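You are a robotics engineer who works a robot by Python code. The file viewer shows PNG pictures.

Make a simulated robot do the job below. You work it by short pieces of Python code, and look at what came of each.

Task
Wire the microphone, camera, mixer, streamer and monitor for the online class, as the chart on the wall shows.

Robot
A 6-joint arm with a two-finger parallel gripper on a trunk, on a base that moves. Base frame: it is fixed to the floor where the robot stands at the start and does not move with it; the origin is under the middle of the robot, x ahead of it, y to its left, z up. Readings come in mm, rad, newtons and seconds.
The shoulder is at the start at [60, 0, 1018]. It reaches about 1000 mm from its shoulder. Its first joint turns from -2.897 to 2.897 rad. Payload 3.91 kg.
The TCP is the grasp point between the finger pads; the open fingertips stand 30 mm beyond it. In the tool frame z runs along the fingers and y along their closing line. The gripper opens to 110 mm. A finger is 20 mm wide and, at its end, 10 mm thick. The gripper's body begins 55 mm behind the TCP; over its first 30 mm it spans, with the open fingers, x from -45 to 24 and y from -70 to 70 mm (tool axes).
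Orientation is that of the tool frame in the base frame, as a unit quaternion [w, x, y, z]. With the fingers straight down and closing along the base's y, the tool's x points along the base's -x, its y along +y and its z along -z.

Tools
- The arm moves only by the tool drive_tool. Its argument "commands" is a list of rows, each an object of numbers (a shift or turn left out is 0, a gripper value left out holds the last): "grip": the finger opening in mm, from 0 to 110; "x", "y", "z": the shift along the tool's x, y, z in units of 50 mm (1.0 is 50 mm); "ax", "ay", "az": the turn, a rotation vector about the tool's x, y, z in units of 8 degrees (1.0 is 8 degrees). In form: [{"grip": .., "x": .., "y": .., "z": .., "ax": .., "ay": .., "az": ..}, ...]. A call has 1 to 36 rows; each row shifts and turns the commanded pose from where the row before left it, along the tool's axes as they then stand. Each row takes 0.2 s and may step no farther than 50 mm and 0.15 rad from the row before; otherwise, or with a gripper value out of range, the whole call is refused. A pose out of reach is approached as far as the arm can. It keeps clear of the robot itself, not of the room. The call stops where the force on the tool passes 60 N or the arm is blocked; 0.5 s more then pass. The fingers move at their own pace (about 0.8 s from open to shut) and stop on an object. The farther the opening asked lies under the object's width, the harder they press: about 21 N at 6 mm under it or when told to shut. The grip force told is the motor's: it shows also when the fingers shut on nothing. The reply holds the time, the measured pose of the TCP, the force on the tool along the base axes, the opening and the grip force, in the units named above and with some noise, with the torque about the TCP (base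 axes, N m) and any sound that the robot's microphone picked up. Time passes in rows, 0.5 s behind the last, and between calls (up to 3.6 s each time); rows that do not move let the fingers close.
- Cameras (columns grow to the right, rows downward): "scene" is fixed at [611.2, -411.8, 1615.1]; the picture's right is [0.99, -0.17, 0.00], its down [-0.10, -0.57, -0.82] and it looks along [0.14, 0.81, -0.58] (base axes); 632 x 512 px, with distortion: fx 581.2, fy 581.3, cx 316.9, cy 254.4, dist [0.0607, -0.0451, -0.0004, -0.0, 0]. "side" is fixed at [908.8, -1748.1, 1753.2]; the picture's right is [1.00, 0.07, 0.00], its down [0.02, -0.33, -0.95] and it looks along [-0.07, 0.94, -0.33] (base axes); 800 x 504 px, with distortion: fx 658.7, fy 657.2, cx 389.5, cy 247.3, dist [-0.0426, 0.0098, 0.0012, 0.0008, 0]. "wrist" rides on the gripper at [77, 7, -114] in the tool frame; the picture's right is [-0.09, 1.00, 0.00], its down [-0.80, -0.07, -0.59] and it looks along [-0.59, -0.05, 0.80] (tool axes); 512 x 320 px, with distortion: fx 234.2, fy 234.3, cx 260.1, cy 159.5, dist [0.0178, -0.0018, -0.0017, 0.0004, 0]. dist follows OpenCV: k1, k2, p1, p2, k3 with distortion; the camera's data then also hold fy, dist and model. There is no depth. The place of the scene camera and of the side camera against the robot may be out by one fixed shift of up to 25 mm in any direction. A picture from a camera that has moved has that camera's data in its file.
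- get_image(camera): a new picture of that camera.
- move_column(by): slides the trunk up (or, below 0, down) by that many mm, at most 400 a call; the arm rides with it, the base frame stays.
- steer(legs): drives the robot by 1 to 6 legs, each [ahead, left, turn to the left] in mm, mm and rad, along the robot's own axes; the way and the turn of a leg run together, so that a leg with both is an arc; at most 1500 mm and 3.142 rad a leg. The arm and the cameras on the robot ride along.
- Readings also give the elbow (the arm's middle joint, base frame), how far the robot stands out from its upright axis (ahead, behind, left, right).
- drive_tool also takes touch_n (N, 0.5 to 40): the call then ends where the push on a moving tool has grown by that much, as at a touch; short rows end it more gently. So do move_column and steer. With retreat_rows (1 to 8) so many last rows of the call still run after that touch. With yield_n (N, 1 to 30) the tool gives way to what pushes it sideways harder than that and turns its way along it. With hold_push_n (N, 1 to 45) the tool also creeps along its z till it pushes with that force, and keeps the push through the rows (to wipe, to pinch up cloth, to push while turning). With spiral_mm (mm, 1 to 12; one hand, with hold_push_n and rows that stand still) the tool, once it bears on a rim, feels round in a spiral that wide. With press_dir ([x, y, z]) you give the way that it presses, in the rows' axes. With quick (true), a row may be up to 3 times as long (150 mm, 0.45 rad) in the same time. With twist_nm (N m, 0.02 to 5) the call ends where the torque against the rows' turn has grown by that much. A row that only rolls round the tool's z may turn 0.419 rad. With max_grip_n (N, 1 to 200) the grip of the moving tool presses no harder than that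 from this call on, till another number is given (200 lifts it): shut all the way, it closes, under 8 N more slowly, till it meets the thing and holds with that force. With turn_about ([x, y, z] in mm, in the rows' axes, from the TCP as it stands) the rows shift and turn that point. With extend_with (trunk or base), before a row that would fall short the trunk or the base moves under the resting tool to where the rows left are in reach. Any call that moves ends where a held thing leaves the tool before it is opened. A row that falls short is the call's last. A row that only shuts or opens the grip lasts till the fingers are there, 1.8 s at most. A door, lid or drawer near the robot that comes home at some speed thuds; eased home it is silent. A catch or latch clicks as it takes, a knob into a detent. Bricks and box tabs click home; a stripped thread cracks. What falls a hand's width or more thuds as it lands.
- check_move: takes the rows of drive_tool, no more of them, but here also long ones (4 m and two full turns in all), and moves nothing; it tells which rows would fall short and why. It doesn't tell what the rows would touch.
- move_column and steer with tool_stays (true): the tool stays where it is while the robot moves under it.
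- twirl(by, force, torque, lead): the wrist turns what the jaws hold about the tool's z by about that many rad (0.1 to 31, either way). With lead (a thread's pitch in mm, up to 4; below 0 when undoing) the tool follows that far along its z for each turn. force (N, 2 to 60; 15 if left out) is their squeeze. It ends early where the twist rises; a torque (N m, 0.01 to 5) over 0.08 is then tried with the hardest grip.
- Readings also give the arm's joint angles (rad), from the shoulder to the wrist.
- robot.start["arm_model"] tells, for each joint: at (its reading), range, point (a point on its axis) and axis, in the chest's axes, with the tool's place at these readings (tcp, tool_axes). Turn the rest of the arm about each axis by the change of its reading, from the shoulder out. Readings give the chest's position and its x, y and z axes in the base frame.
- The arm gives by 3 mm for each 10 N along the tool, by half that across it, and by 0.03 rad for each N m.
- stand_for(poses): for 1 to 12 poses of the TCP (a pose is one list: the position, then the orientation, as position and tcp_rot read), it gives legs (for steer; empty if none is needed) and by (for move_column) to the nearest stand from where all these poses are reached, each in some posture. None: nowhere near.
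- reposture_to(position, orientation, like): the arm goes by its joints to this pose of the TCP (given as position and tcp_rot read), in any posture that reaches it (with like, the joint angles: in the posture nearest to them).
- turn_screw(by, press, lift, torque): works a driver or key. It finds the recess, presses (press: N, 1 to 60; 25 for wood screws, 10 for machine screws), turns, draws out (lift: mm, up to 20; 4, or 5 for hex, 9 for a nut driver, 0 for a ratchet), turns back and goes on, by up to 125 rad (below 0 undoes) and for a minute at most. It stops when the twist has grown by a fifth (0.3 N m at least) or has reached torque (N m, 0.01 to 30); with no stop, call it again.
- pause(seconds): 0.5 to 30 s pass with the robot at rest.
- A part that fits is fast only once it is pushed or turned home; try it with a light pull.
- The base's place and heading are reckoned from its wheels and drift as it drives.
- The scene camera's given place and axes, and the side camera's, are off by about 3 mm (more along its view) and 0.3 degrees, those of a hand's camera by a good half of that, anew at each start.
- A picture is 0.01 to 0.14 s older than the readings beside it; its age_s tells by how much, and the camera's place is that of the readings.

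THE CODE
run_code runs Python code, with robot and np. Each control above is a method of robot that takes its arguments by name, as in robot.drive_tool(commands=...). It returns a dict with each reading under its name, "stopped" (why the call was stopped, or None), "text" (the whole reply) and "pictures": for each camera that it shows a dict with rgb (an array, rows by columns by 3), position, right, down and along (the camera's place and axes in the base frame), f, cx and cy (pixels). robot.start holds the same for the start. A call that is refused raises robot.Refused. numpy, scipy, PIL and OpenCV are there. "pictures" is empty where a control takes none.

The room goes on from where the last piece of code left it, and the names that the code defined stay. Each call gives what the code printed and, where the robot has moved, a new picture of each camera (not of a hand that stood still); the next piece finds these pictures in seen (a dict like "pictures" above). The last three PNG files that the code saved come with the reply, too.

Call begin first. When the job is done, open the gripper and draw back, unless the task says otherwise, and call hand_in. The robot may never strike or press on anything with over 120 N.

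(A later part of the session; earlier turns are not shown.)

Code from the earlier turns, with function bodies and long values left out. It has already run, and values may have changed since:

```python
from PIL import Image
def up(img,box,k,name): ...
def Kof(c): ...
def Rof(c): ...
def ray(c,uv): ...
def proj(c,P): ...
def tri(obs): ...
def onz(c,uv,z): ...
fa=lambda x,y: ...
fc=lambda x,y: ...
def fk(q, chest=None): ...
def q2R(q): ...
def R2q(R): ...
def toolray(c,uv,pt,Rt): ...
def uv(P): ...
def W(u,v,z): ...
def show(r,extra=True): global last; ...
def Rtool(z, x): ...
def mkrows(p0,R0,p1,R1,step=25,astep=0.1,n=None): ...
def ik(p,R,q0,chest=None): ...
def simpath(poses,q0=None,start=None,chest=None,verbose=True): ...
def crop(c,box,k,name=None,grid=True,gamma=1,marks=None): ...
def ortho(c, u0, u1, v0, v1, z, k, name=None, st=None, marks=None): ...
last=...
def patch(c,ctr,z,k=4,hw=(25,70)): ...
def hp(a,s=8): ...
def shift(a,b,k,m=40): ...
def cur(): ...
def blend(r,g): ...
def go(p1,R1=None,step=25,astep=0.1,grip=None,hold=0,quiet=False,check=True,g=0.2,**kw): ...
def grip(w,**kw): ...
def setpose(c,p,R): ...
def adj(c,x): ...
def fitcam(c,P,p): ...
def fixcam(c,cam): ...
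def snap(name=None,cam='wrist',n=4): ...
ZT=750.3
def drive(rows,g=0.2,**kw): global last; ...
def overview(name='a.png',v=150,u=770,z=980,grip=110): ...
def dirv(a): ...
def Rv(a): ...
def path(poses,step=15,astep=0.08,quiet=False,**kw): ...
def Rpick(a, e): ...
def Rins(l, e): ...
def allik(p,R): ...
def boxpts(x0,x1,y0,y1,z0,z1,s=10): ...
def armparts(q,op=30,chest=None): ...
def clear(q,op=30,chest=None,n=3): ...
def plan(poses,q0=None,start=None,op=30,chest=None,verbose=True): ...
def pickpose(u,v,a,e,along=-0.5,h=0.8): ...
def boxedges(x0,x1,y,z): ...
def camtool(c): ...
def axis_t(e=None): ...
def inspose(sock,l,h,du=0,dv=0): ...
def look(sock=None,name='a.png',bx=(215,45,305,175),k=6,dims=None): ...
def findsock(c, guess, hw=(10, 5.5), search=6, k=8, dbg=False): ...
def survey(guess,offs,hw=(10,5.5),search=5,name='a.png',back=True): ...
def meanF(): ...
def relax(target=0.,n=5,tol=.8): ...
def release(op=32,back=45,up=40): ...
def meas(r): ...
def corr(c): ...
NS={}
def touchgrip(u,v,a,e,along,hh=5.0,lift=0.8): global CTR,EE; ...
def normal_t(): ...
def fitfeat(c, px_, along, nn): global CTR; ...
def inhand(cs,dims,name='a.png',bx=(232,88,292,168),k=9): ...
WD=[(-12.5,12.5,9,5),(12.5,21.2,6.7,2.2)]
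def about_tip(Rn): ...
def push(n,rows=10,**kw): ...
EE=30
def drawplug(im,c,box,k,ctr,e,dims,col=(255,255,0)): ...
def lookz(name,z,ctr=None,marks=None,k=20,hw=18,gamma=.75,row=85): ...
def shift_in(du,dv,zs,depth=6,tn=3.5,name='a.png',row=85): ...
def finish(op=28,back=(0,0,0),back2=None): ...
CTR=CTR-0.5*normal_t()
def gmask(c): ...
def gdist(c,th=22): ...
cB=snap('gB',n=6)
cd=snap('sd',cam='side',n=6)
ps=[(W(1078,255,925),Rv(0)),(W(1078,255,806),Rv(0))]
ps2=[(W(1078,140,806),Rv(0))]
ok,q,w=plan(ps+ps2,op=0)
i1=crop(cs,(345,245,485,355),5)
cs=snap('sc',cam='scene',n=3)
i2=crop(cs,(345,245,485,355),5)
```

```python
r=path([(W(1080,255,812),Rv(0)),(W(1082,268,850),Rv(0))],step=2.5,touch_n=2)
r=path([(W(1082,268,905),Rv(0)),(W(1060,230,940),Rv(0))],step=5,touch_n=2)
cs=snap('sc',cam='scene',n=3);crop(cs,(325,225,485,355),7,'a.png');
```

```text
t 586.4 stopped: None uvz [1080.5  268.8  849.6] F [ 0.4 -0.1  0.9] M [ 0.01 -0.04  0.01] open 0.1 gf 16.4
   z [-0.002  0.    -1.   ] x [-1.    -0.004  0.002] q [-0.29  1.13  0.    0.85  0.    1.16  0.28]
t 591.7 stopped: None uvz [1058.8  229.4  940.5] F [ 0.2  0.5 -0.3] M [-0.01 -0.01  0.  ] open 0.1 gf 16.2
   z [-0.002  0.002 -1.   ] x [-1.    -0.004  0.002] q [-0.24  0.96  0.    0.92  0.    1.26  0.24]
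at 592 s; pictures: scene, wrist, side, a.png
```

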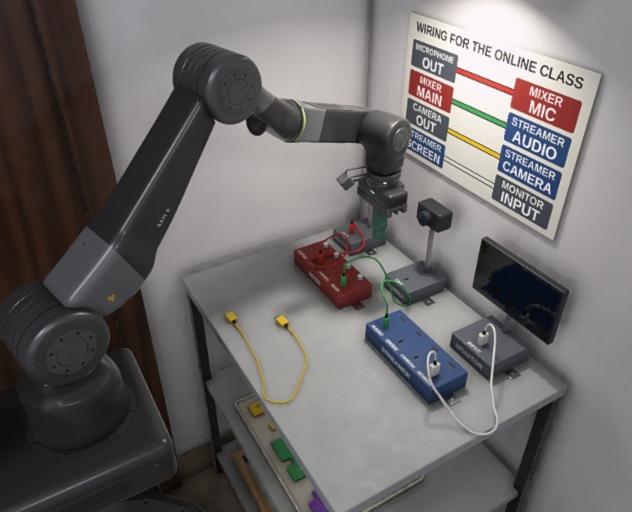

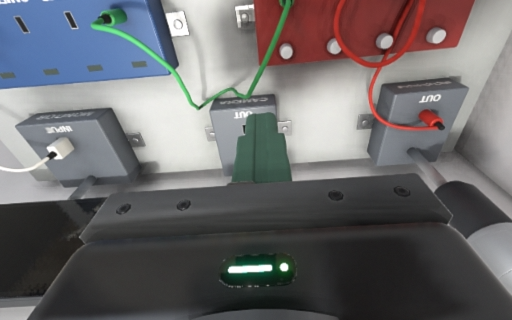

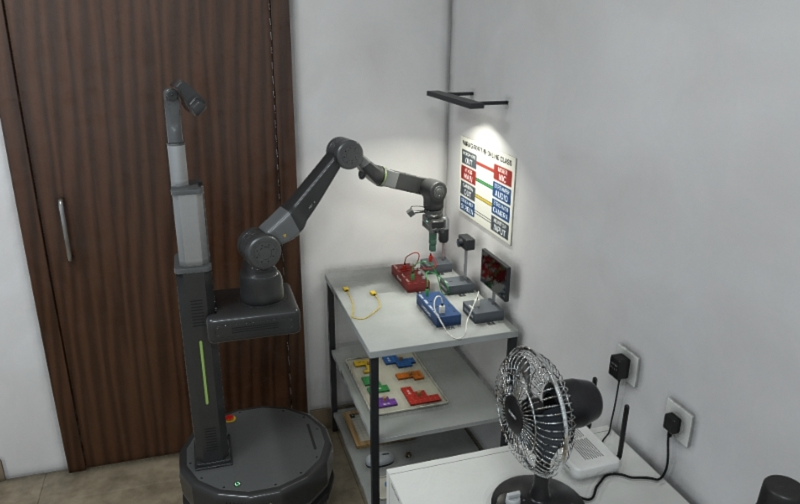

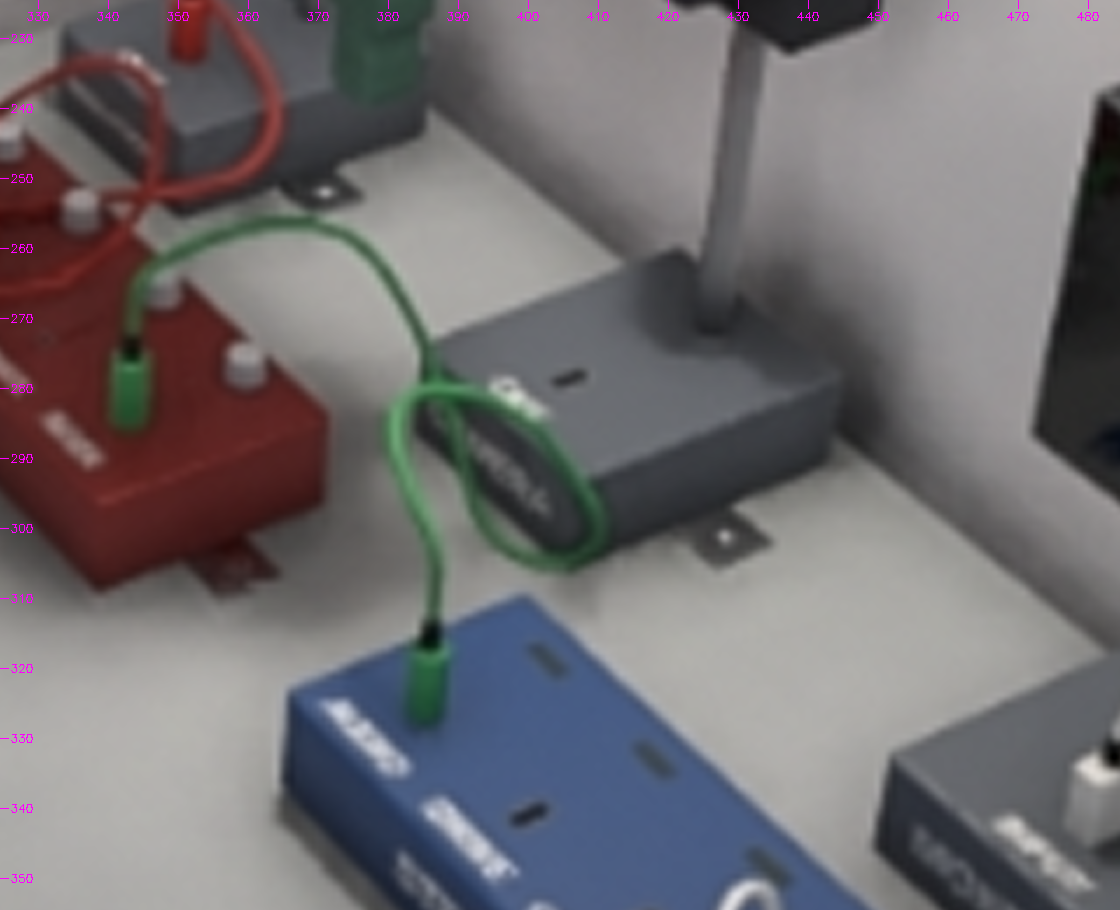

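```python
ps=[(W(900,235,950),Rv(30)),(W(835,240,900),Rv(105)),(W(835,240,835),Rv(105))]
ok,q,w=plan(ps,op=70);print(ok,w)
if ok and w>15:
    go(cur()[0],grip=70,hold=1,quiet=True)
    path(ps,step=22,astep=.11)
    cY=snap('y2',n=6)
    ortho(cY,793,873,195,285,ZT+9.5,11,'a.png',marks=[(833,245)])
    ortho(cY,690,900,40,380,ZT+3,3.5,'b.png',st=20)
print(WD)
```

```text
q [-0.33  0.64  1.5   0.    1.   -0.2 ] jump 0.10 marg 0.80 err 0.0 min (83, 'fingers', 'rplug1') end [(127, 'fingers', 'rplug1'), (135, 'fingers', 'gplug2')]
  q [-0.39  0.63  1.73  0.    0.78 -1.45] jump 0.09 marg 0.92 err 0.0 min (112, 'fingers', 'gplug2') end [(116, 'fingers', 'rplug1'), (118, 'fingers', 'gplug2')]
  q [-0.39  0.77  1.76  0.    0.62 -1.45] jump 0.06 marg 0.90 err 0.0 min (81, 'fingers', 'mixer') end [(81, 'fingers', 'mixer'), (85, 'fingers', 'table')]
True 81
t 597.9 stopped: None uvz [834.5 239.1 834.6] F [ 0.3 -0.1  0.9] M [-0.02  0.02  0.01] open 70.0 gf 0.1
   z [-0.004 -0.004 -1.   ] x [ 0.261 -0.965  0.003] q [-0.39  0.77  0.    1.76 -0.    0.62 -1.44]
[(-12.5, 12.5, 9, 5), (12.5, 21.2, 6.7, 2.2)]
at 598 s; pictures: scene, wrist, side, a.png, b.png
```

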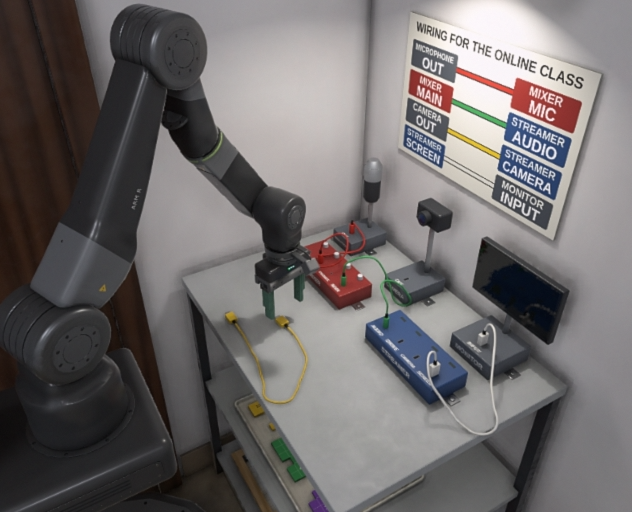

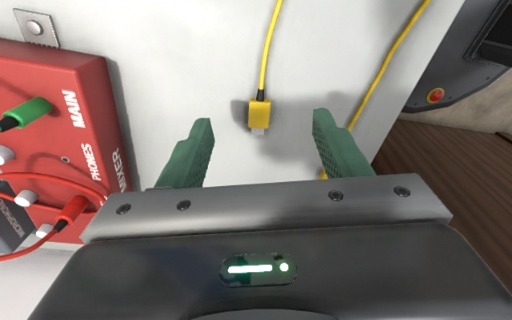

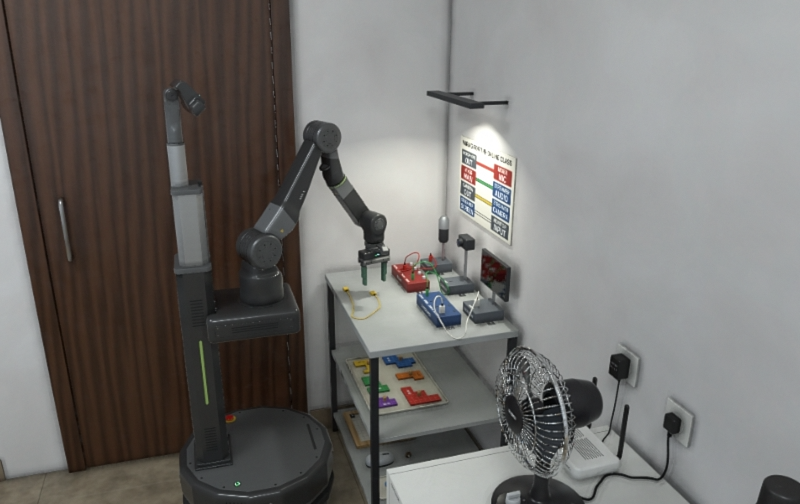

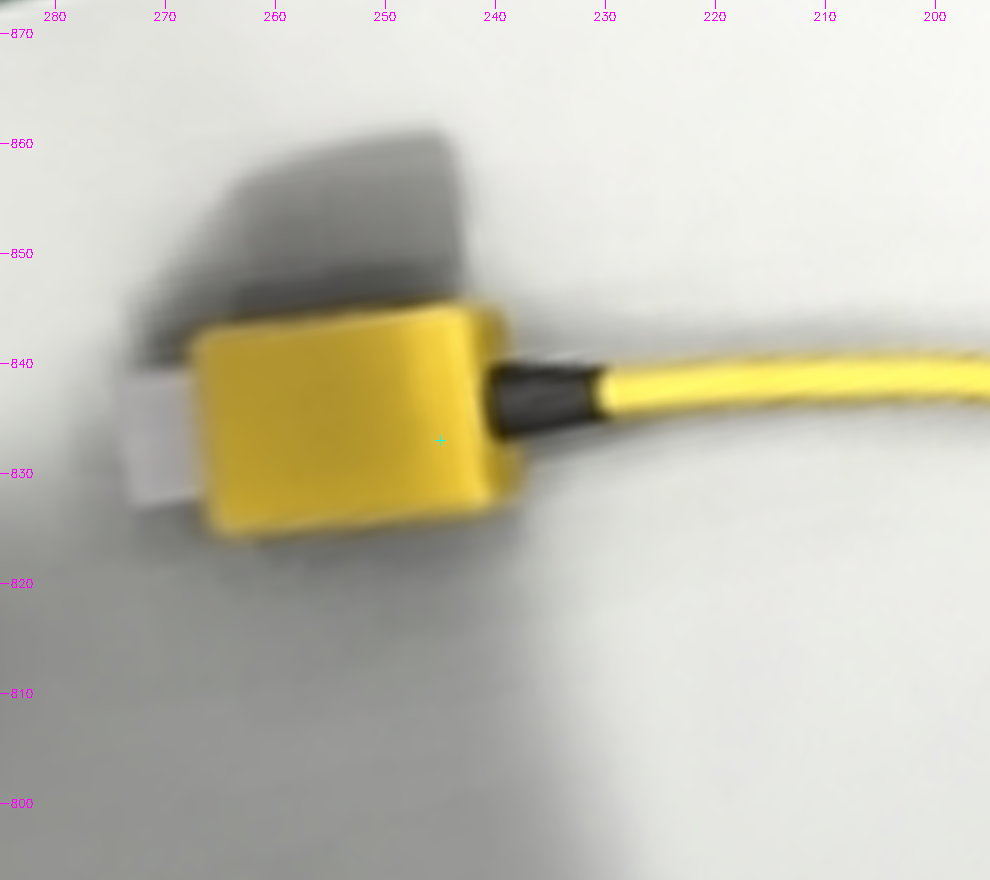

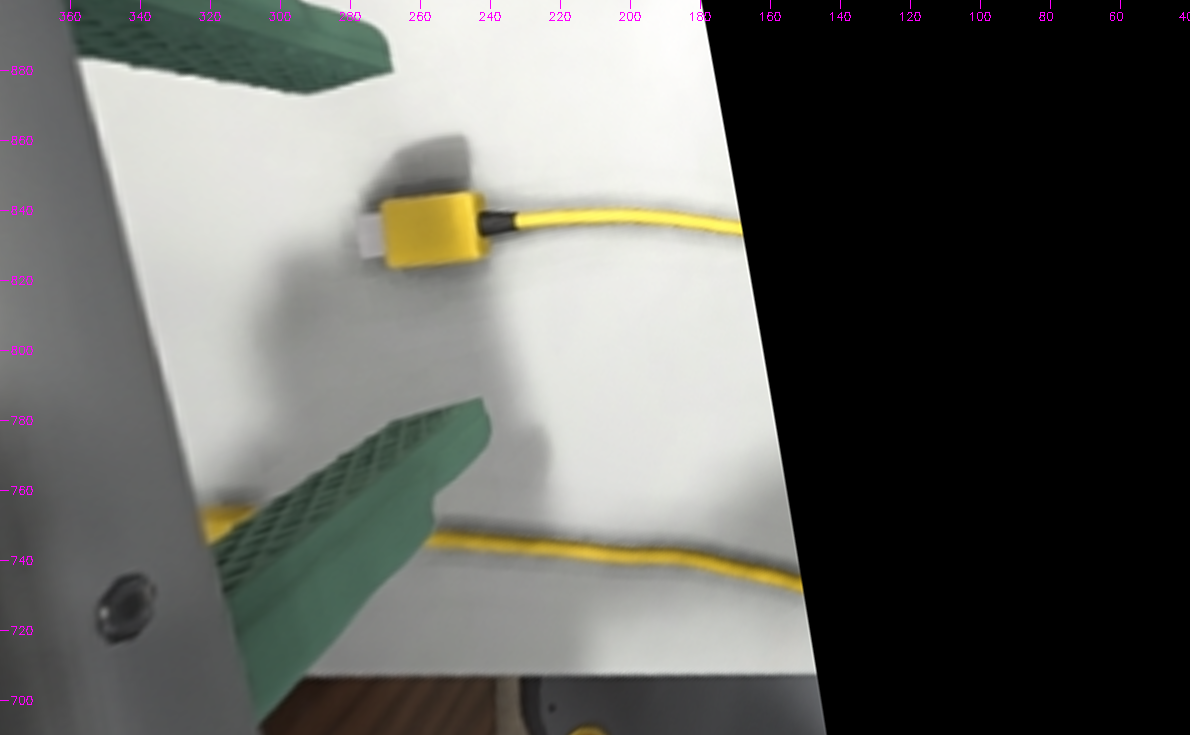

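```python
u,v,a,e=834.9,254.1,96,27
pp,Rp=pickpose(u,v,a,e,0.2)
ps=[(pp+[0,0,70],Rpick(a,55)),(pp+[0,0,55],Rp),(pp+[0,0,12],Rp)]
ok,q,w=plan(ps,op=32);print(ok,w)
ok2,q2,w2=plan([(pp,Rp)],q0=q,start=ps[-1],op=32)
# later: insertion
EE_old=EE;EE=e
ctr=np.array([-10,0,30.])+4.2*normal_t();TIP=ctr+21.2*axis_t()
S=NS['CAMERA'];print(S)
ps2=[(pp+[0,0,60],Rp),(W(840,230,900),Rv(96)),(W(860,120,930),Rv(0)),(W(930,20,930),Rv(-90)),inspose(S,90,70),inspose(S,90,-9)]
print(plan(ps2,q0=q2,start=(pp,Rp),op=19)[::2])
```

```text
q [-0.05  0.81  1.63  0.8   0.92 -5.34] jump 0.21 marg -2.34 err 0.0 min (77, 'fingers', 'table') end [(87, 'fingers', 'table'), (97, 'fingers', 'mixer')]
  q [ 0.13  1.03  1.52  1.11  1.31 -5.69] jump 0.09 marg -2.69 err 0.0 min (69, 'fingers', 'table') end [(69, 'fingers', 'table'), (71, 'hand', 'table')]
  q [ 0.13  1.13  1.49  1.13  1.28 -5.75] jump 0.05 marg -2.75 err 0.0 min (26, 'fingers', 'table') end [(26, 'fingers', 'table'), (28, 'hand', 'table')]
False 26
  q [ 0.13  1.16  1.48  1.13  1.27 -5.77] jump 0.01 marg -2.77 err 0.0 min (14, 'fingers', 'table') end [(14, 'fingers', 'table'), (16, 'hand', 'table')]
[993.789  -1.897 791.   ]
  q [ 0.13  1.02  1.53  1.11  1.31 -5.68] jump 0.05 marg -2.74 err 0.0 min (34, 'fingers', 'table') end [(74, 'fingers', 'table'), (76, 'hand', 'table')]
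  q [-0.36  0.63  1.72  0.    0.79 -1.32] jump 0.39 marg -2.62 err 0.0 min (74, 'fingers', 'table') end [(137, 'fingers', 'gplug2'), (138, 'hand', 'rplug1')]
  q [-0.11  0.59  1.67  0.    0.88  0.1 ] jump 0.08 marg 0.93 err 0.0 min (137, 'fingers', 'gplug2') end [(148, 'fingers', 'gplug1'), (163, 'fingers', 'streamer')]
  q [0.1  0.73 1.4  0.   1.   1.47] jump 0.09 marg 1.00 err 0.0 min (76, 'fingers', 'wplug1') end [(76, 'fingers', 'wplug1'), (113, 'hand', 'wplug1')]
  q [-0.05  0.91  1.33 -0.57  1.    1.95] jump 0.12 marg 1.00 err 0.0 min (59, 'fingers', 'wplug1') end [(59, 'fingers', 'wplug1'), (91, 'fingers', 'gplug1')]
  q [-0.04  1.04  1.36 -0.63  0.87  2.05] jump 0.03 marg 0.95 err 0.0 min (29, 'fingers', 'streamer') end [(29, 'fingers', 'streamer'), (39, 'hand', 'gplug1')]
(np.False_, 29)
at 598 s; pictures: none, as the robot has not moved
```

```python
ps=[(W(835,245,880),Rv(20)),(W(835,245,880),Rv(-84)),(pp+[0,0,70],Rpick(a,55)),(pp+[0,0,55],Rp),(pp+[0,0,12],Rp)]
ok,q,w=plan(ps,op=32);print(ok,w)
if ok and w>15:
    go(cur()[0],grip=32,hold=1,quiet=True)
    path(ps[:-1],step=20,astep=.13)
    path(ps[-1:],step=5,touch_n=3)
    c=snap('y2h',n=6);setpose(c,*cur())
    ortho(c,805,865,220,290,ZT+9.5,13,'a.png',marks=[(u,v)])
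```

```text
q [-0.4   0.67  1.74  0.    0.73  0.05] jump 0.10 marg 0.90 err 0.0 min (88, 'fingers', 'table') end [(130, 'fingers', 'table'), (134, 'fingers', 'mixer')]
  q [-0.4   0.67  1.74  0.    0.73  1.86] jump 0.10 marg 0.92 err 0.0 min (123, 'hand', 'rplug1') end [(123, 'hand', 'rplug1'), (125, 'fingers', 'mixer')]
  q [-0.05  0.81  1.63  0.8   0.92  0.94] jump 0.15 marg 0.93 err 0.0 min (87, 'fingers', 'table') end [(87, 'fingers', 'table'), (97, 'fingers', 'mixer')]
  q [0.13 1.03 1.52 1.11 1.31 0.59] jump 0.09 marg 0.70 err 0.0 min (69, 'fingers', 'table') end [(69, 'fingers', 'table'), (71, 'hand', 'table')]
  q [0.13 1.13 1.49 1.13 1.28 0.53] jump 0.05 marg 0.72 err 0.0 min (26, 'fingers', 'table') end [(26, 'fingers', 'table'), (28, 'hand', 'table')]
True 26
t 606.8 stopped: None uvz [836.5 232.9 828.3] F [-1.2  0.2 -0.1] M [ 0.02 -0.03  0.04] open 32.1 gf 0.0
   z [-0.094  0.884 -0.457] x [-0.049  0.455  0.889] q [0.13 1.03 0.   1.52 1.12 1.3  0.59]
t 609.0 stopped: None uvz [836.4 233.4 786. ] F [0.3 0.7 0.1] M [ 0.02 -0.02 -0.01] open 32.1 gf 0.0
   z [-0.093  0.885 -0.456] x [-0.05   0.454  0.89 ] q [0.13 1.13 0.   1.49 1.13 1.27 0.53]
at 609 s; pictures: scene, wrist, side, a.png
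```

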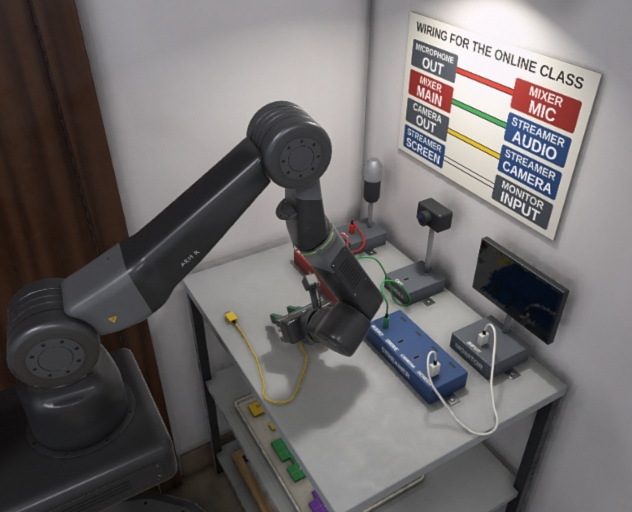

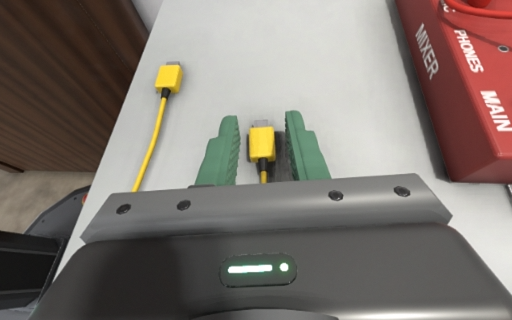

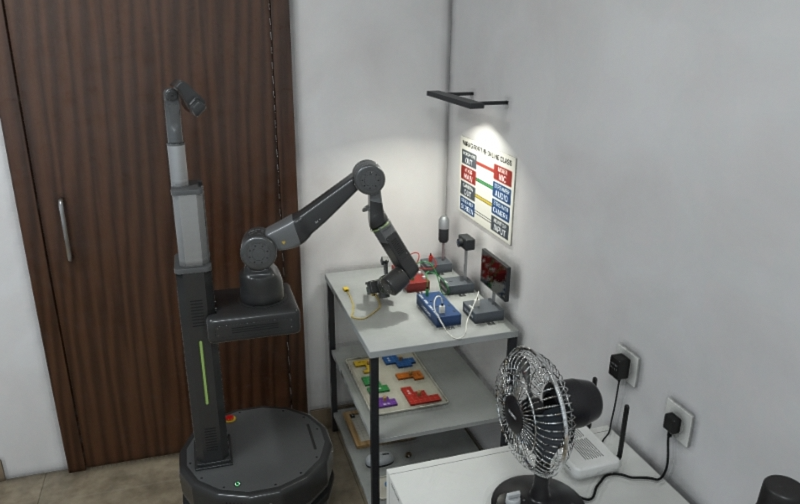

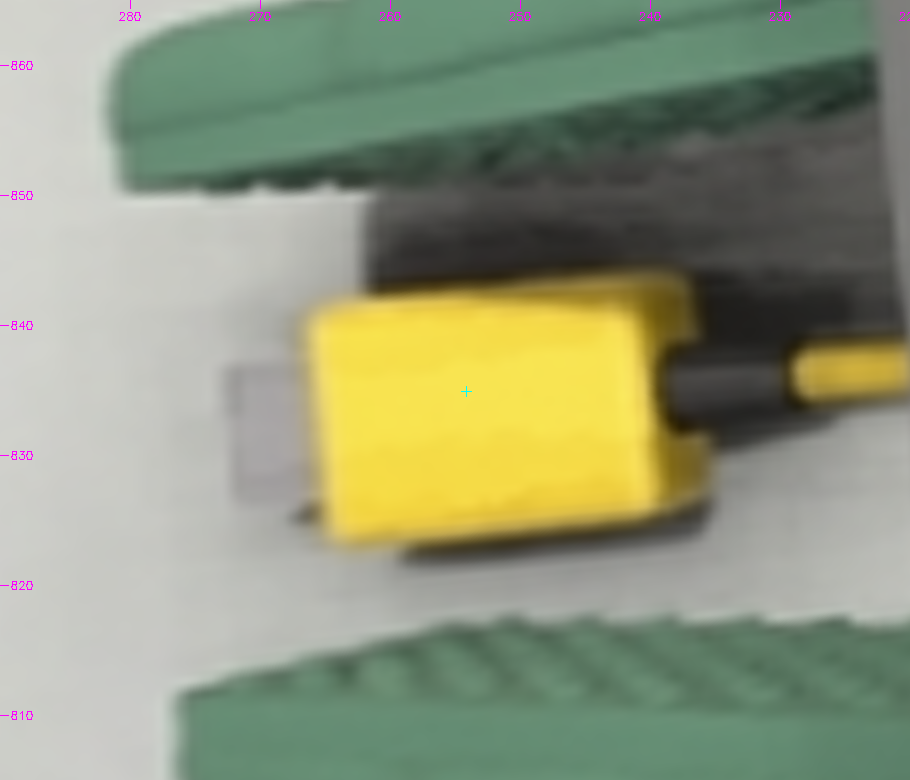

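```python
u,v=833.6,253.2
c1=touchgrip(u,v,a,e,0.2,hh=5)
go(cur()[0]+[0,0,35],step=6,quiet=True)
c2=snap('h2',n=8)
YD=[(-12.5,12.5,9,5),(12.5,21.2,6,2.2)]
inhand([c1,c2],YD)
```

```text
t 612.0 stopped: stopped in row 7: the force on the tool changed by as much as was asked; the commanded pose now lies on the row's line, as far along as the tool got uvz [835.3 230.9 772.3] F [ 0.5  0.5 -1.4] M [0.02 0.   0.  ] open 32.1 gf 0.1
   z [-0.091  0.887 -0.452] x [-0.046  0.45   0.892] q [0.13 1.16 0.   1.48 1.14 1.27 0.51]
   err [-0.6 -0.4  1.7] 0.18
corner z 749.7630494503712
t 613.2 stopped: None uvz [836.8 233.7 774.1] F [ 0.  -0.5 -0.7] M [-0.04 -0.02 -0.01] open 18.0 gf 21.5
EE 26.930031336524635 CTR [-6.346  0.    27.919]
at 615 s; pictures: scene, wrist, side, a.png
```

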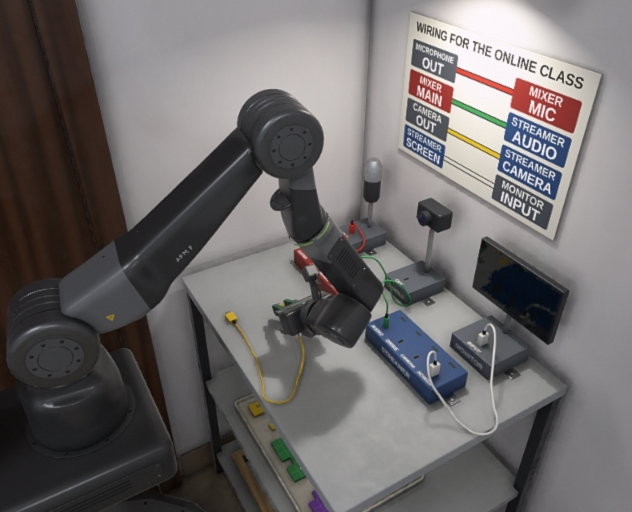

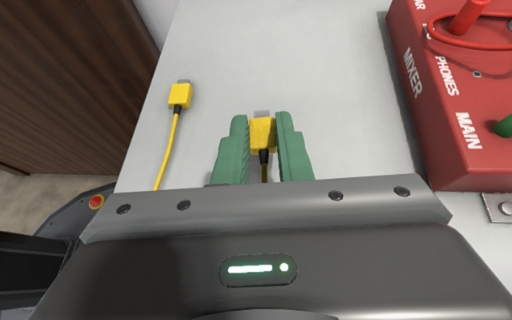

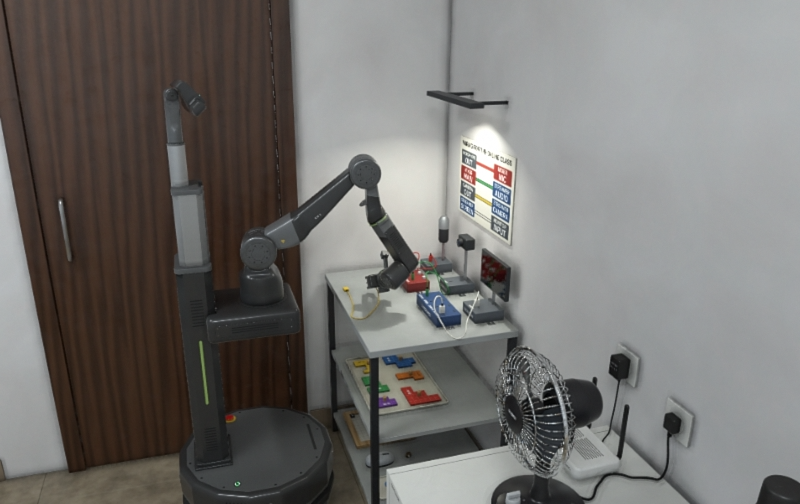

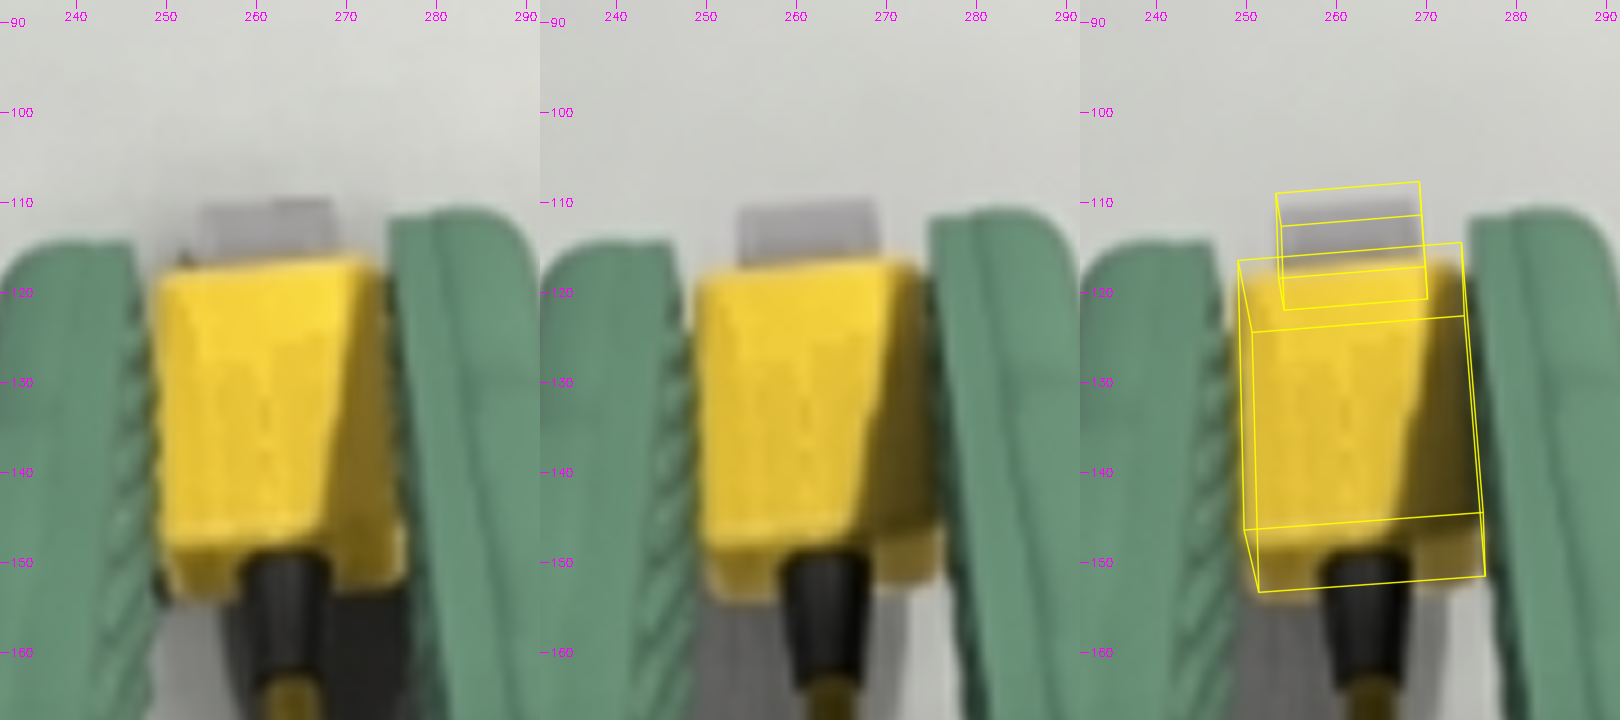

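```python
fitfeat(c2,np.array([261.1,110.1]),21.2,2.2)
TIP=CTR+21.2*axis_t();print(TIP)
S=NS['CAMERA']
ps=[(W(865,215,865),Rpick(94,55)),(W(890,150,900),Rv(-90)),inspose(S,90,75,-70,20),inspose(S,90,45,-25,0)]
ok,q,w=plan(ps,op=19);print(ok,w)
if ok and w>15:
    path(ps,step=10,astep=.07,touch_n=4)
    c=look(S,dims=YD)
```

```text
shift [-1.633 -0.16 ] CTR [-7.085 -0.16  26.464]
[ 2.516 -0.16  45.365]
  q [-0.02  0.8   1.55  0.76  0.98  1.02] jump 0.11 marg 0.79 err 0.0 min (60, 'fingers', 'table') end [(95, 'fingers', 'mixer'), (103, 'hand', 'gplug1')]
  q [-0.17  0.7   1.59 -0.    0.85  1.73] jump 0.12 marg 1.06 err 0.0 min (99, 'fingers', 'mixer') end [(101, 'fingers', 'gplug1'), (117, 'fingers', 'streamer')]
  q [-0.09  0.79  1.58 -0.61  0.91  2.07] jump 0.12 marg 0.93 err 0.0 min (82, 'fingers', 'gplug1') end [(83, 'fingers', 'wplug1'), (88, 'fingers', 'gplug1')]
  q [-0.05  0.91  1.44 -0.61  0.91  2.02] jump 0.05 marg 0.95 err 0.0 min (52, 'fingers', 'wplug1') end [(52, 'fingers', 'wplug1'), (74, 'fingers', 'gplug1')]
True 52
t 628.9 stopped: None uvz [969.1  15.5 878.2] F [-1.  -0.5 -0.6] M [ 0.01 -0.01  0.05] open 18.0 gf 21.0
   z [ 0.005 -0.452 -0.892] x [ 0.006  0.892 -0.452] q [-0.05  0.9   0.    1.44 -0.61  0.91  2.03]
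at 629 s; pictures: scene, wrist, side, a.png
```

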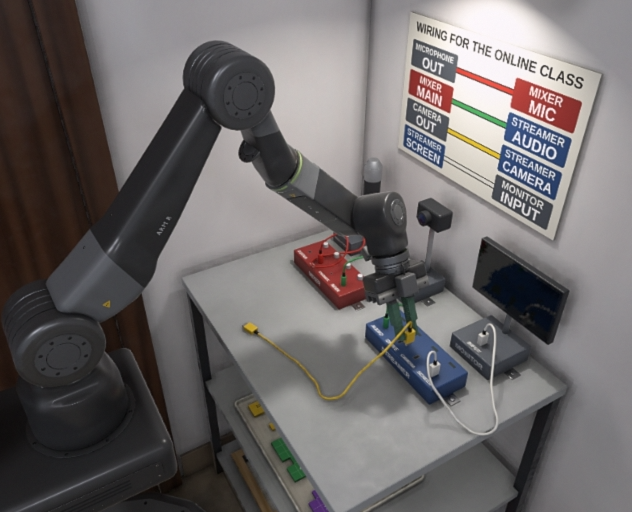

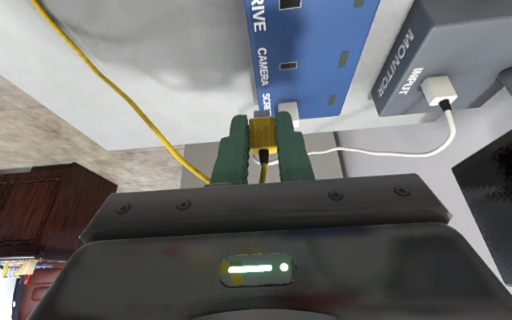

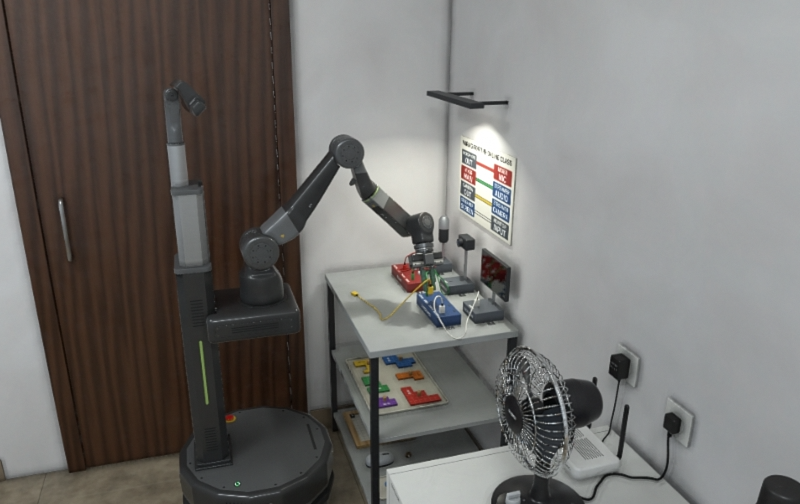

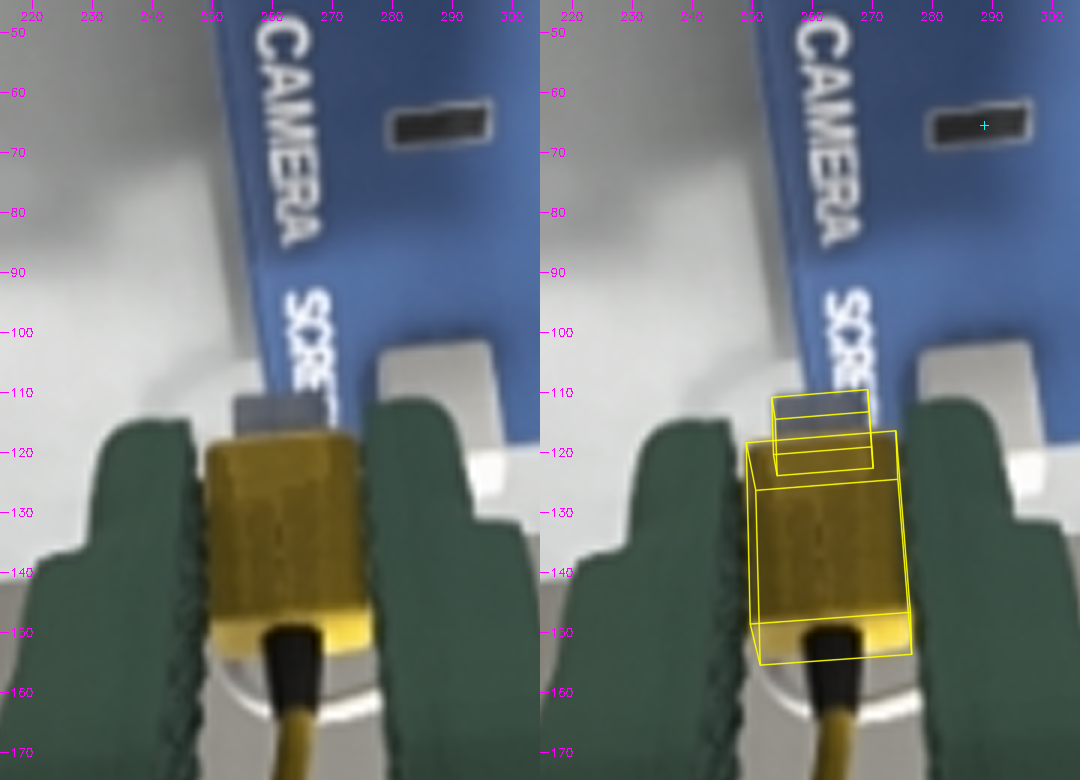

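```python
ps=[inspose(S,90,25,0,-9),inspose(S,90,6,0,-9)]
print(plan(ps,op=19)[::2])
r=path(ps,step=5,touch_n=3)
if not r['stopped']:
    r=go(inspose(S,90,-4,0,-9)[0],step=1,touch_n=2,g=0)
    tz=uv(cur()[0]+cur()[1]@TIP)[2]
    c=lookz('a.png',tz,row=85)
```

```text
q [-0.03  0.98  1.35 -0.61  0.92  2.  ] jump 0.05 marg 0.99 err 0.0 min (43, 'fingers', 'wplug1') end [(43, 'fingers', 'wplug1'), (61, 'fingers', 'streamer')]
  q [-0.03  1.02  1.35 -0.62  0.89  2.02] jump 0.02 marg 0.98 err 0.0 min (42, 'fingers', 'streamer') end [(42, 'fingers', 'streamer'), (43, 'fingers', 'wplug1')]
(np.True_, 42)
t 631.5 stopped: None uvz [994.1   8.  837.7] F [ 0.1 -1.   0.3] M [-0.03 -0.02  0.02] open 18.0 gf 20.7
   z [ 0.006 -0.45  -0.893] x [-0.004  0.893 -0.45 ] q [-0.03  1.01  0.    1.36 -0.63  0.88  2.03]
t 633.6 stopped: stopped in row 8: the force on the tool changed by as much as was asked; the commanded pose now lies on the row's line, as far along as the tool got uvz [994.7   8.2 832.7] F [-0.5 -0.  -0.3] M [0.04 0.01 0.  ] open 18.0 gf 20.7
   z [ 0.005 -0.45  -0.893] x [-0.001  0.893 -0.45 ] q [-0.03  1.02  0.    1.36 -0.63  0.87  2.04]
   err [0.7 0.8 4.1] 0.27
tip [993.85 -10.82 791.11]
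at 634 s; pictures: scene, wrist, side, a.png
```

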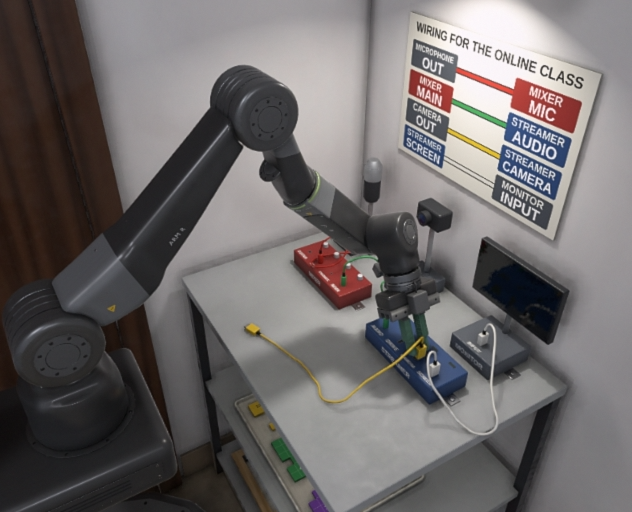

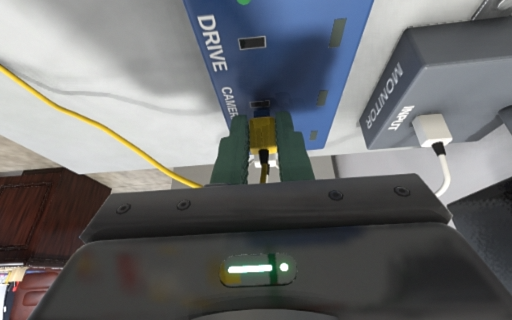

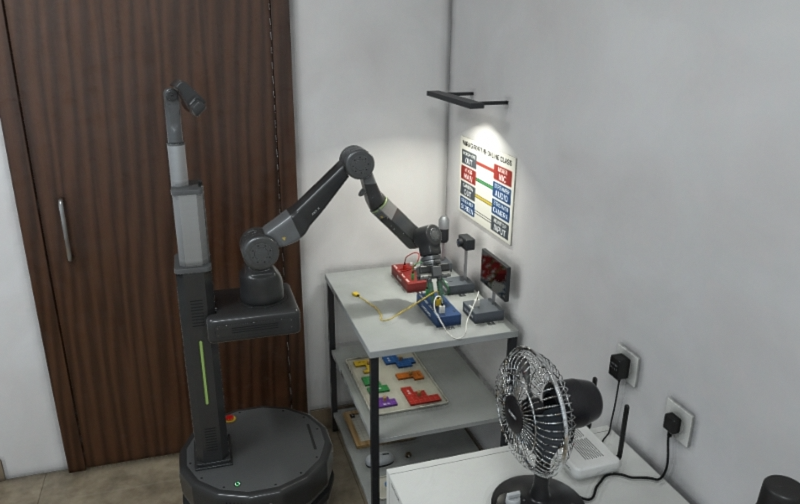

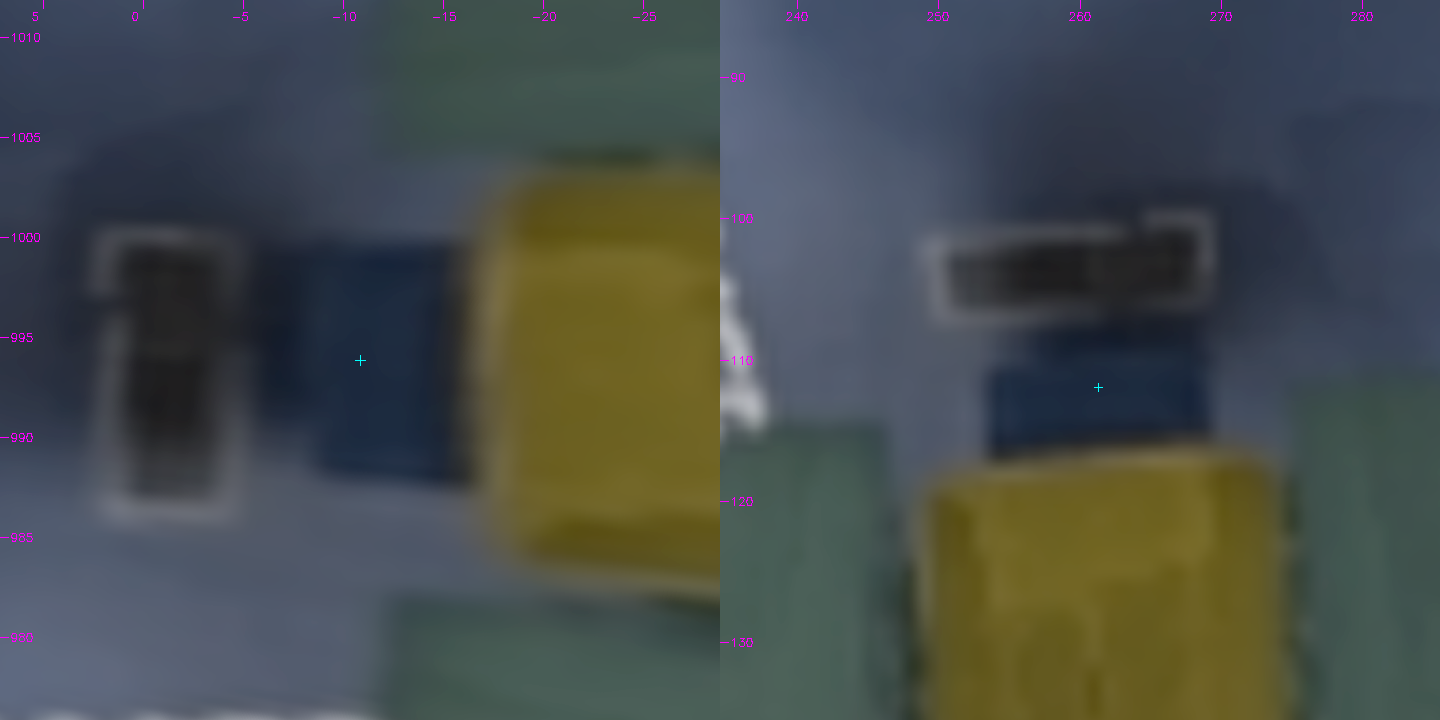

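```python
c=shift_in(-0.75,9.2,tz,depth=5,row=85)
```

```text
t 637.0 stopped: stopped in row 6: the force on the tool changed by as much as was asked; the commanded pose now lies on the row's line, as far along as the tool got uvz [993.8  17.2 833. ] F [ 1.3 -1.8 -0.4] M [-0.08 -0.   -0.01] open 18.0 gf 20.7
   z [ 0.004 -0.451 -0.892] x [-0.001  0.892 -0.451] q [-0.04  1.02  0.    1.37 -0.63  0.88  2.05]
   err [0.6 0.6 5.3] 0.16
tip [993.1   -1.62 791.4 ]
at 637 s; pictures: scene, wrist, side, a.png
```

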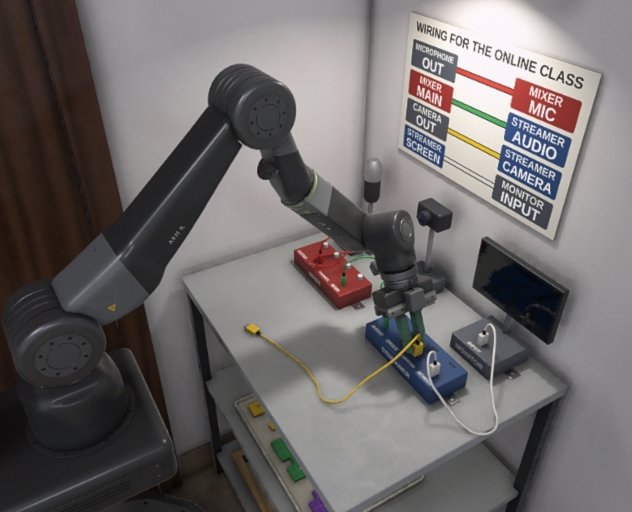

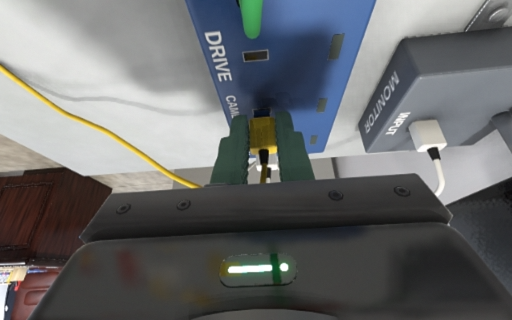

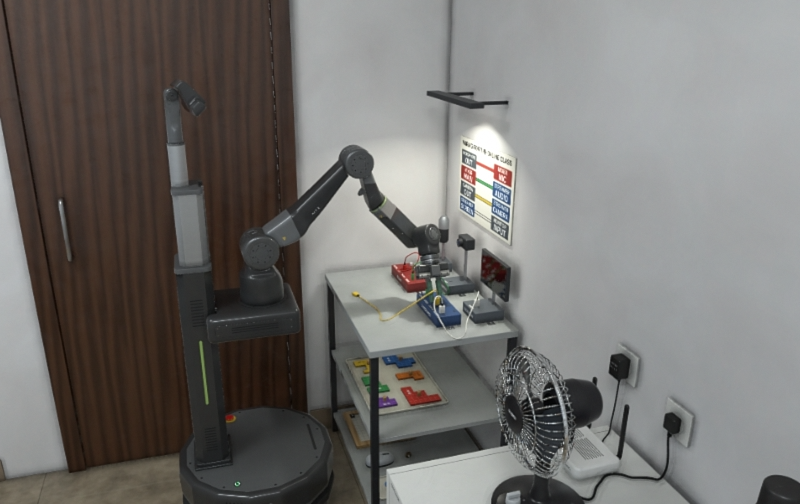

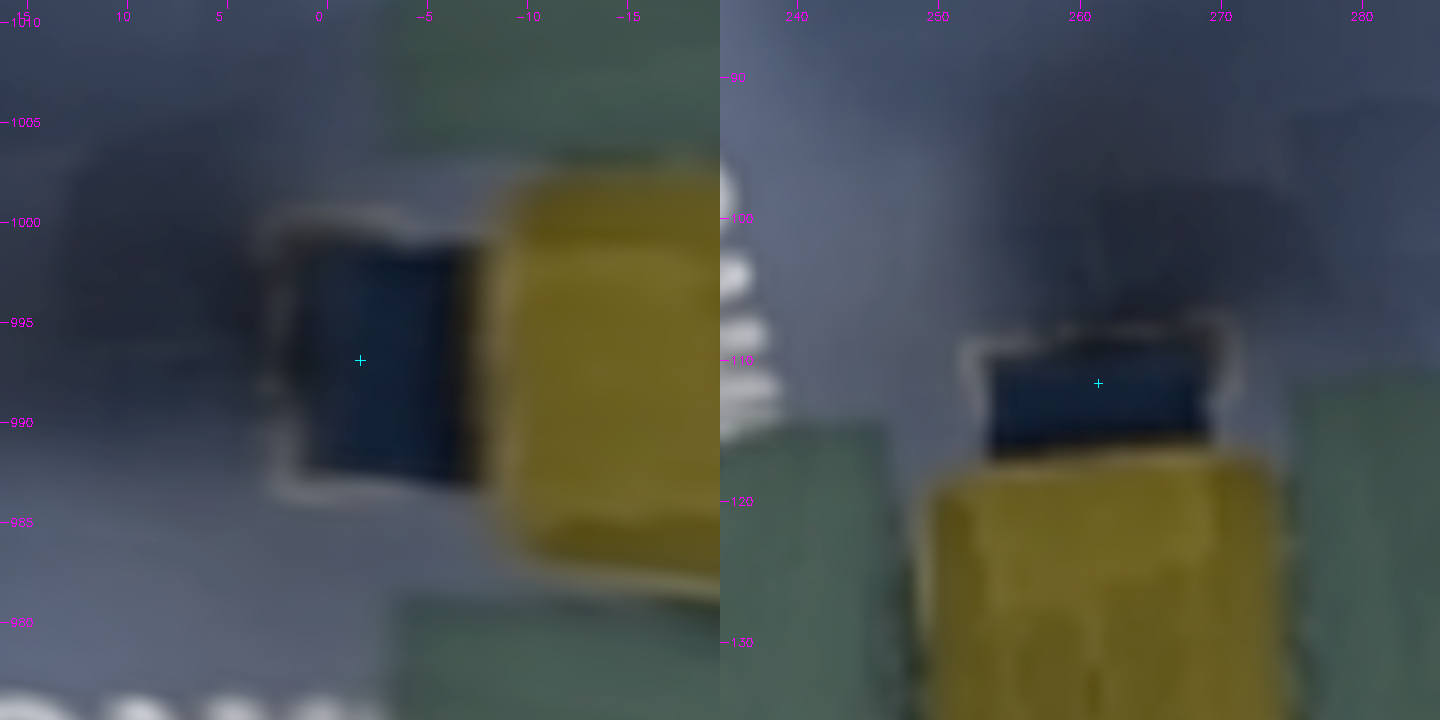

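```python
print(meanF().round(1))
for i in range(3):
    r=go(cur()[0]-[0,0,0.7],g=0,quiet=True,check=False)
    F=meanF();p,R=meas(last);print(F.round(1),'tip cmd',uv(cur()[0]+cur()[1]@TIP).round(1),'meas',uv(p+R@TIP).round(1))
    if F[2]>5: break
c=lookz('a.png',tz,row=85)
```

```text
[-0.6 -1.9 -0.8]
[-0.3 -2.1  1. ] tip cmd [993.1  -1.6 790.7] meas [993.9  -1.2 790.9]
[-0.  -2.1  0.8] tip cmd [993.1  -1.6 790. ] meas [993.9  -1.2 790.9]
[-0.1 -1.9  1. ] tip cmd [993.1  -1.6 789.3] meas [993.7  -2.7 790.8]
tip [993.1   -1.62 789.3 ]
at 640 s; pictures: scene, wrist, side, a.png
```

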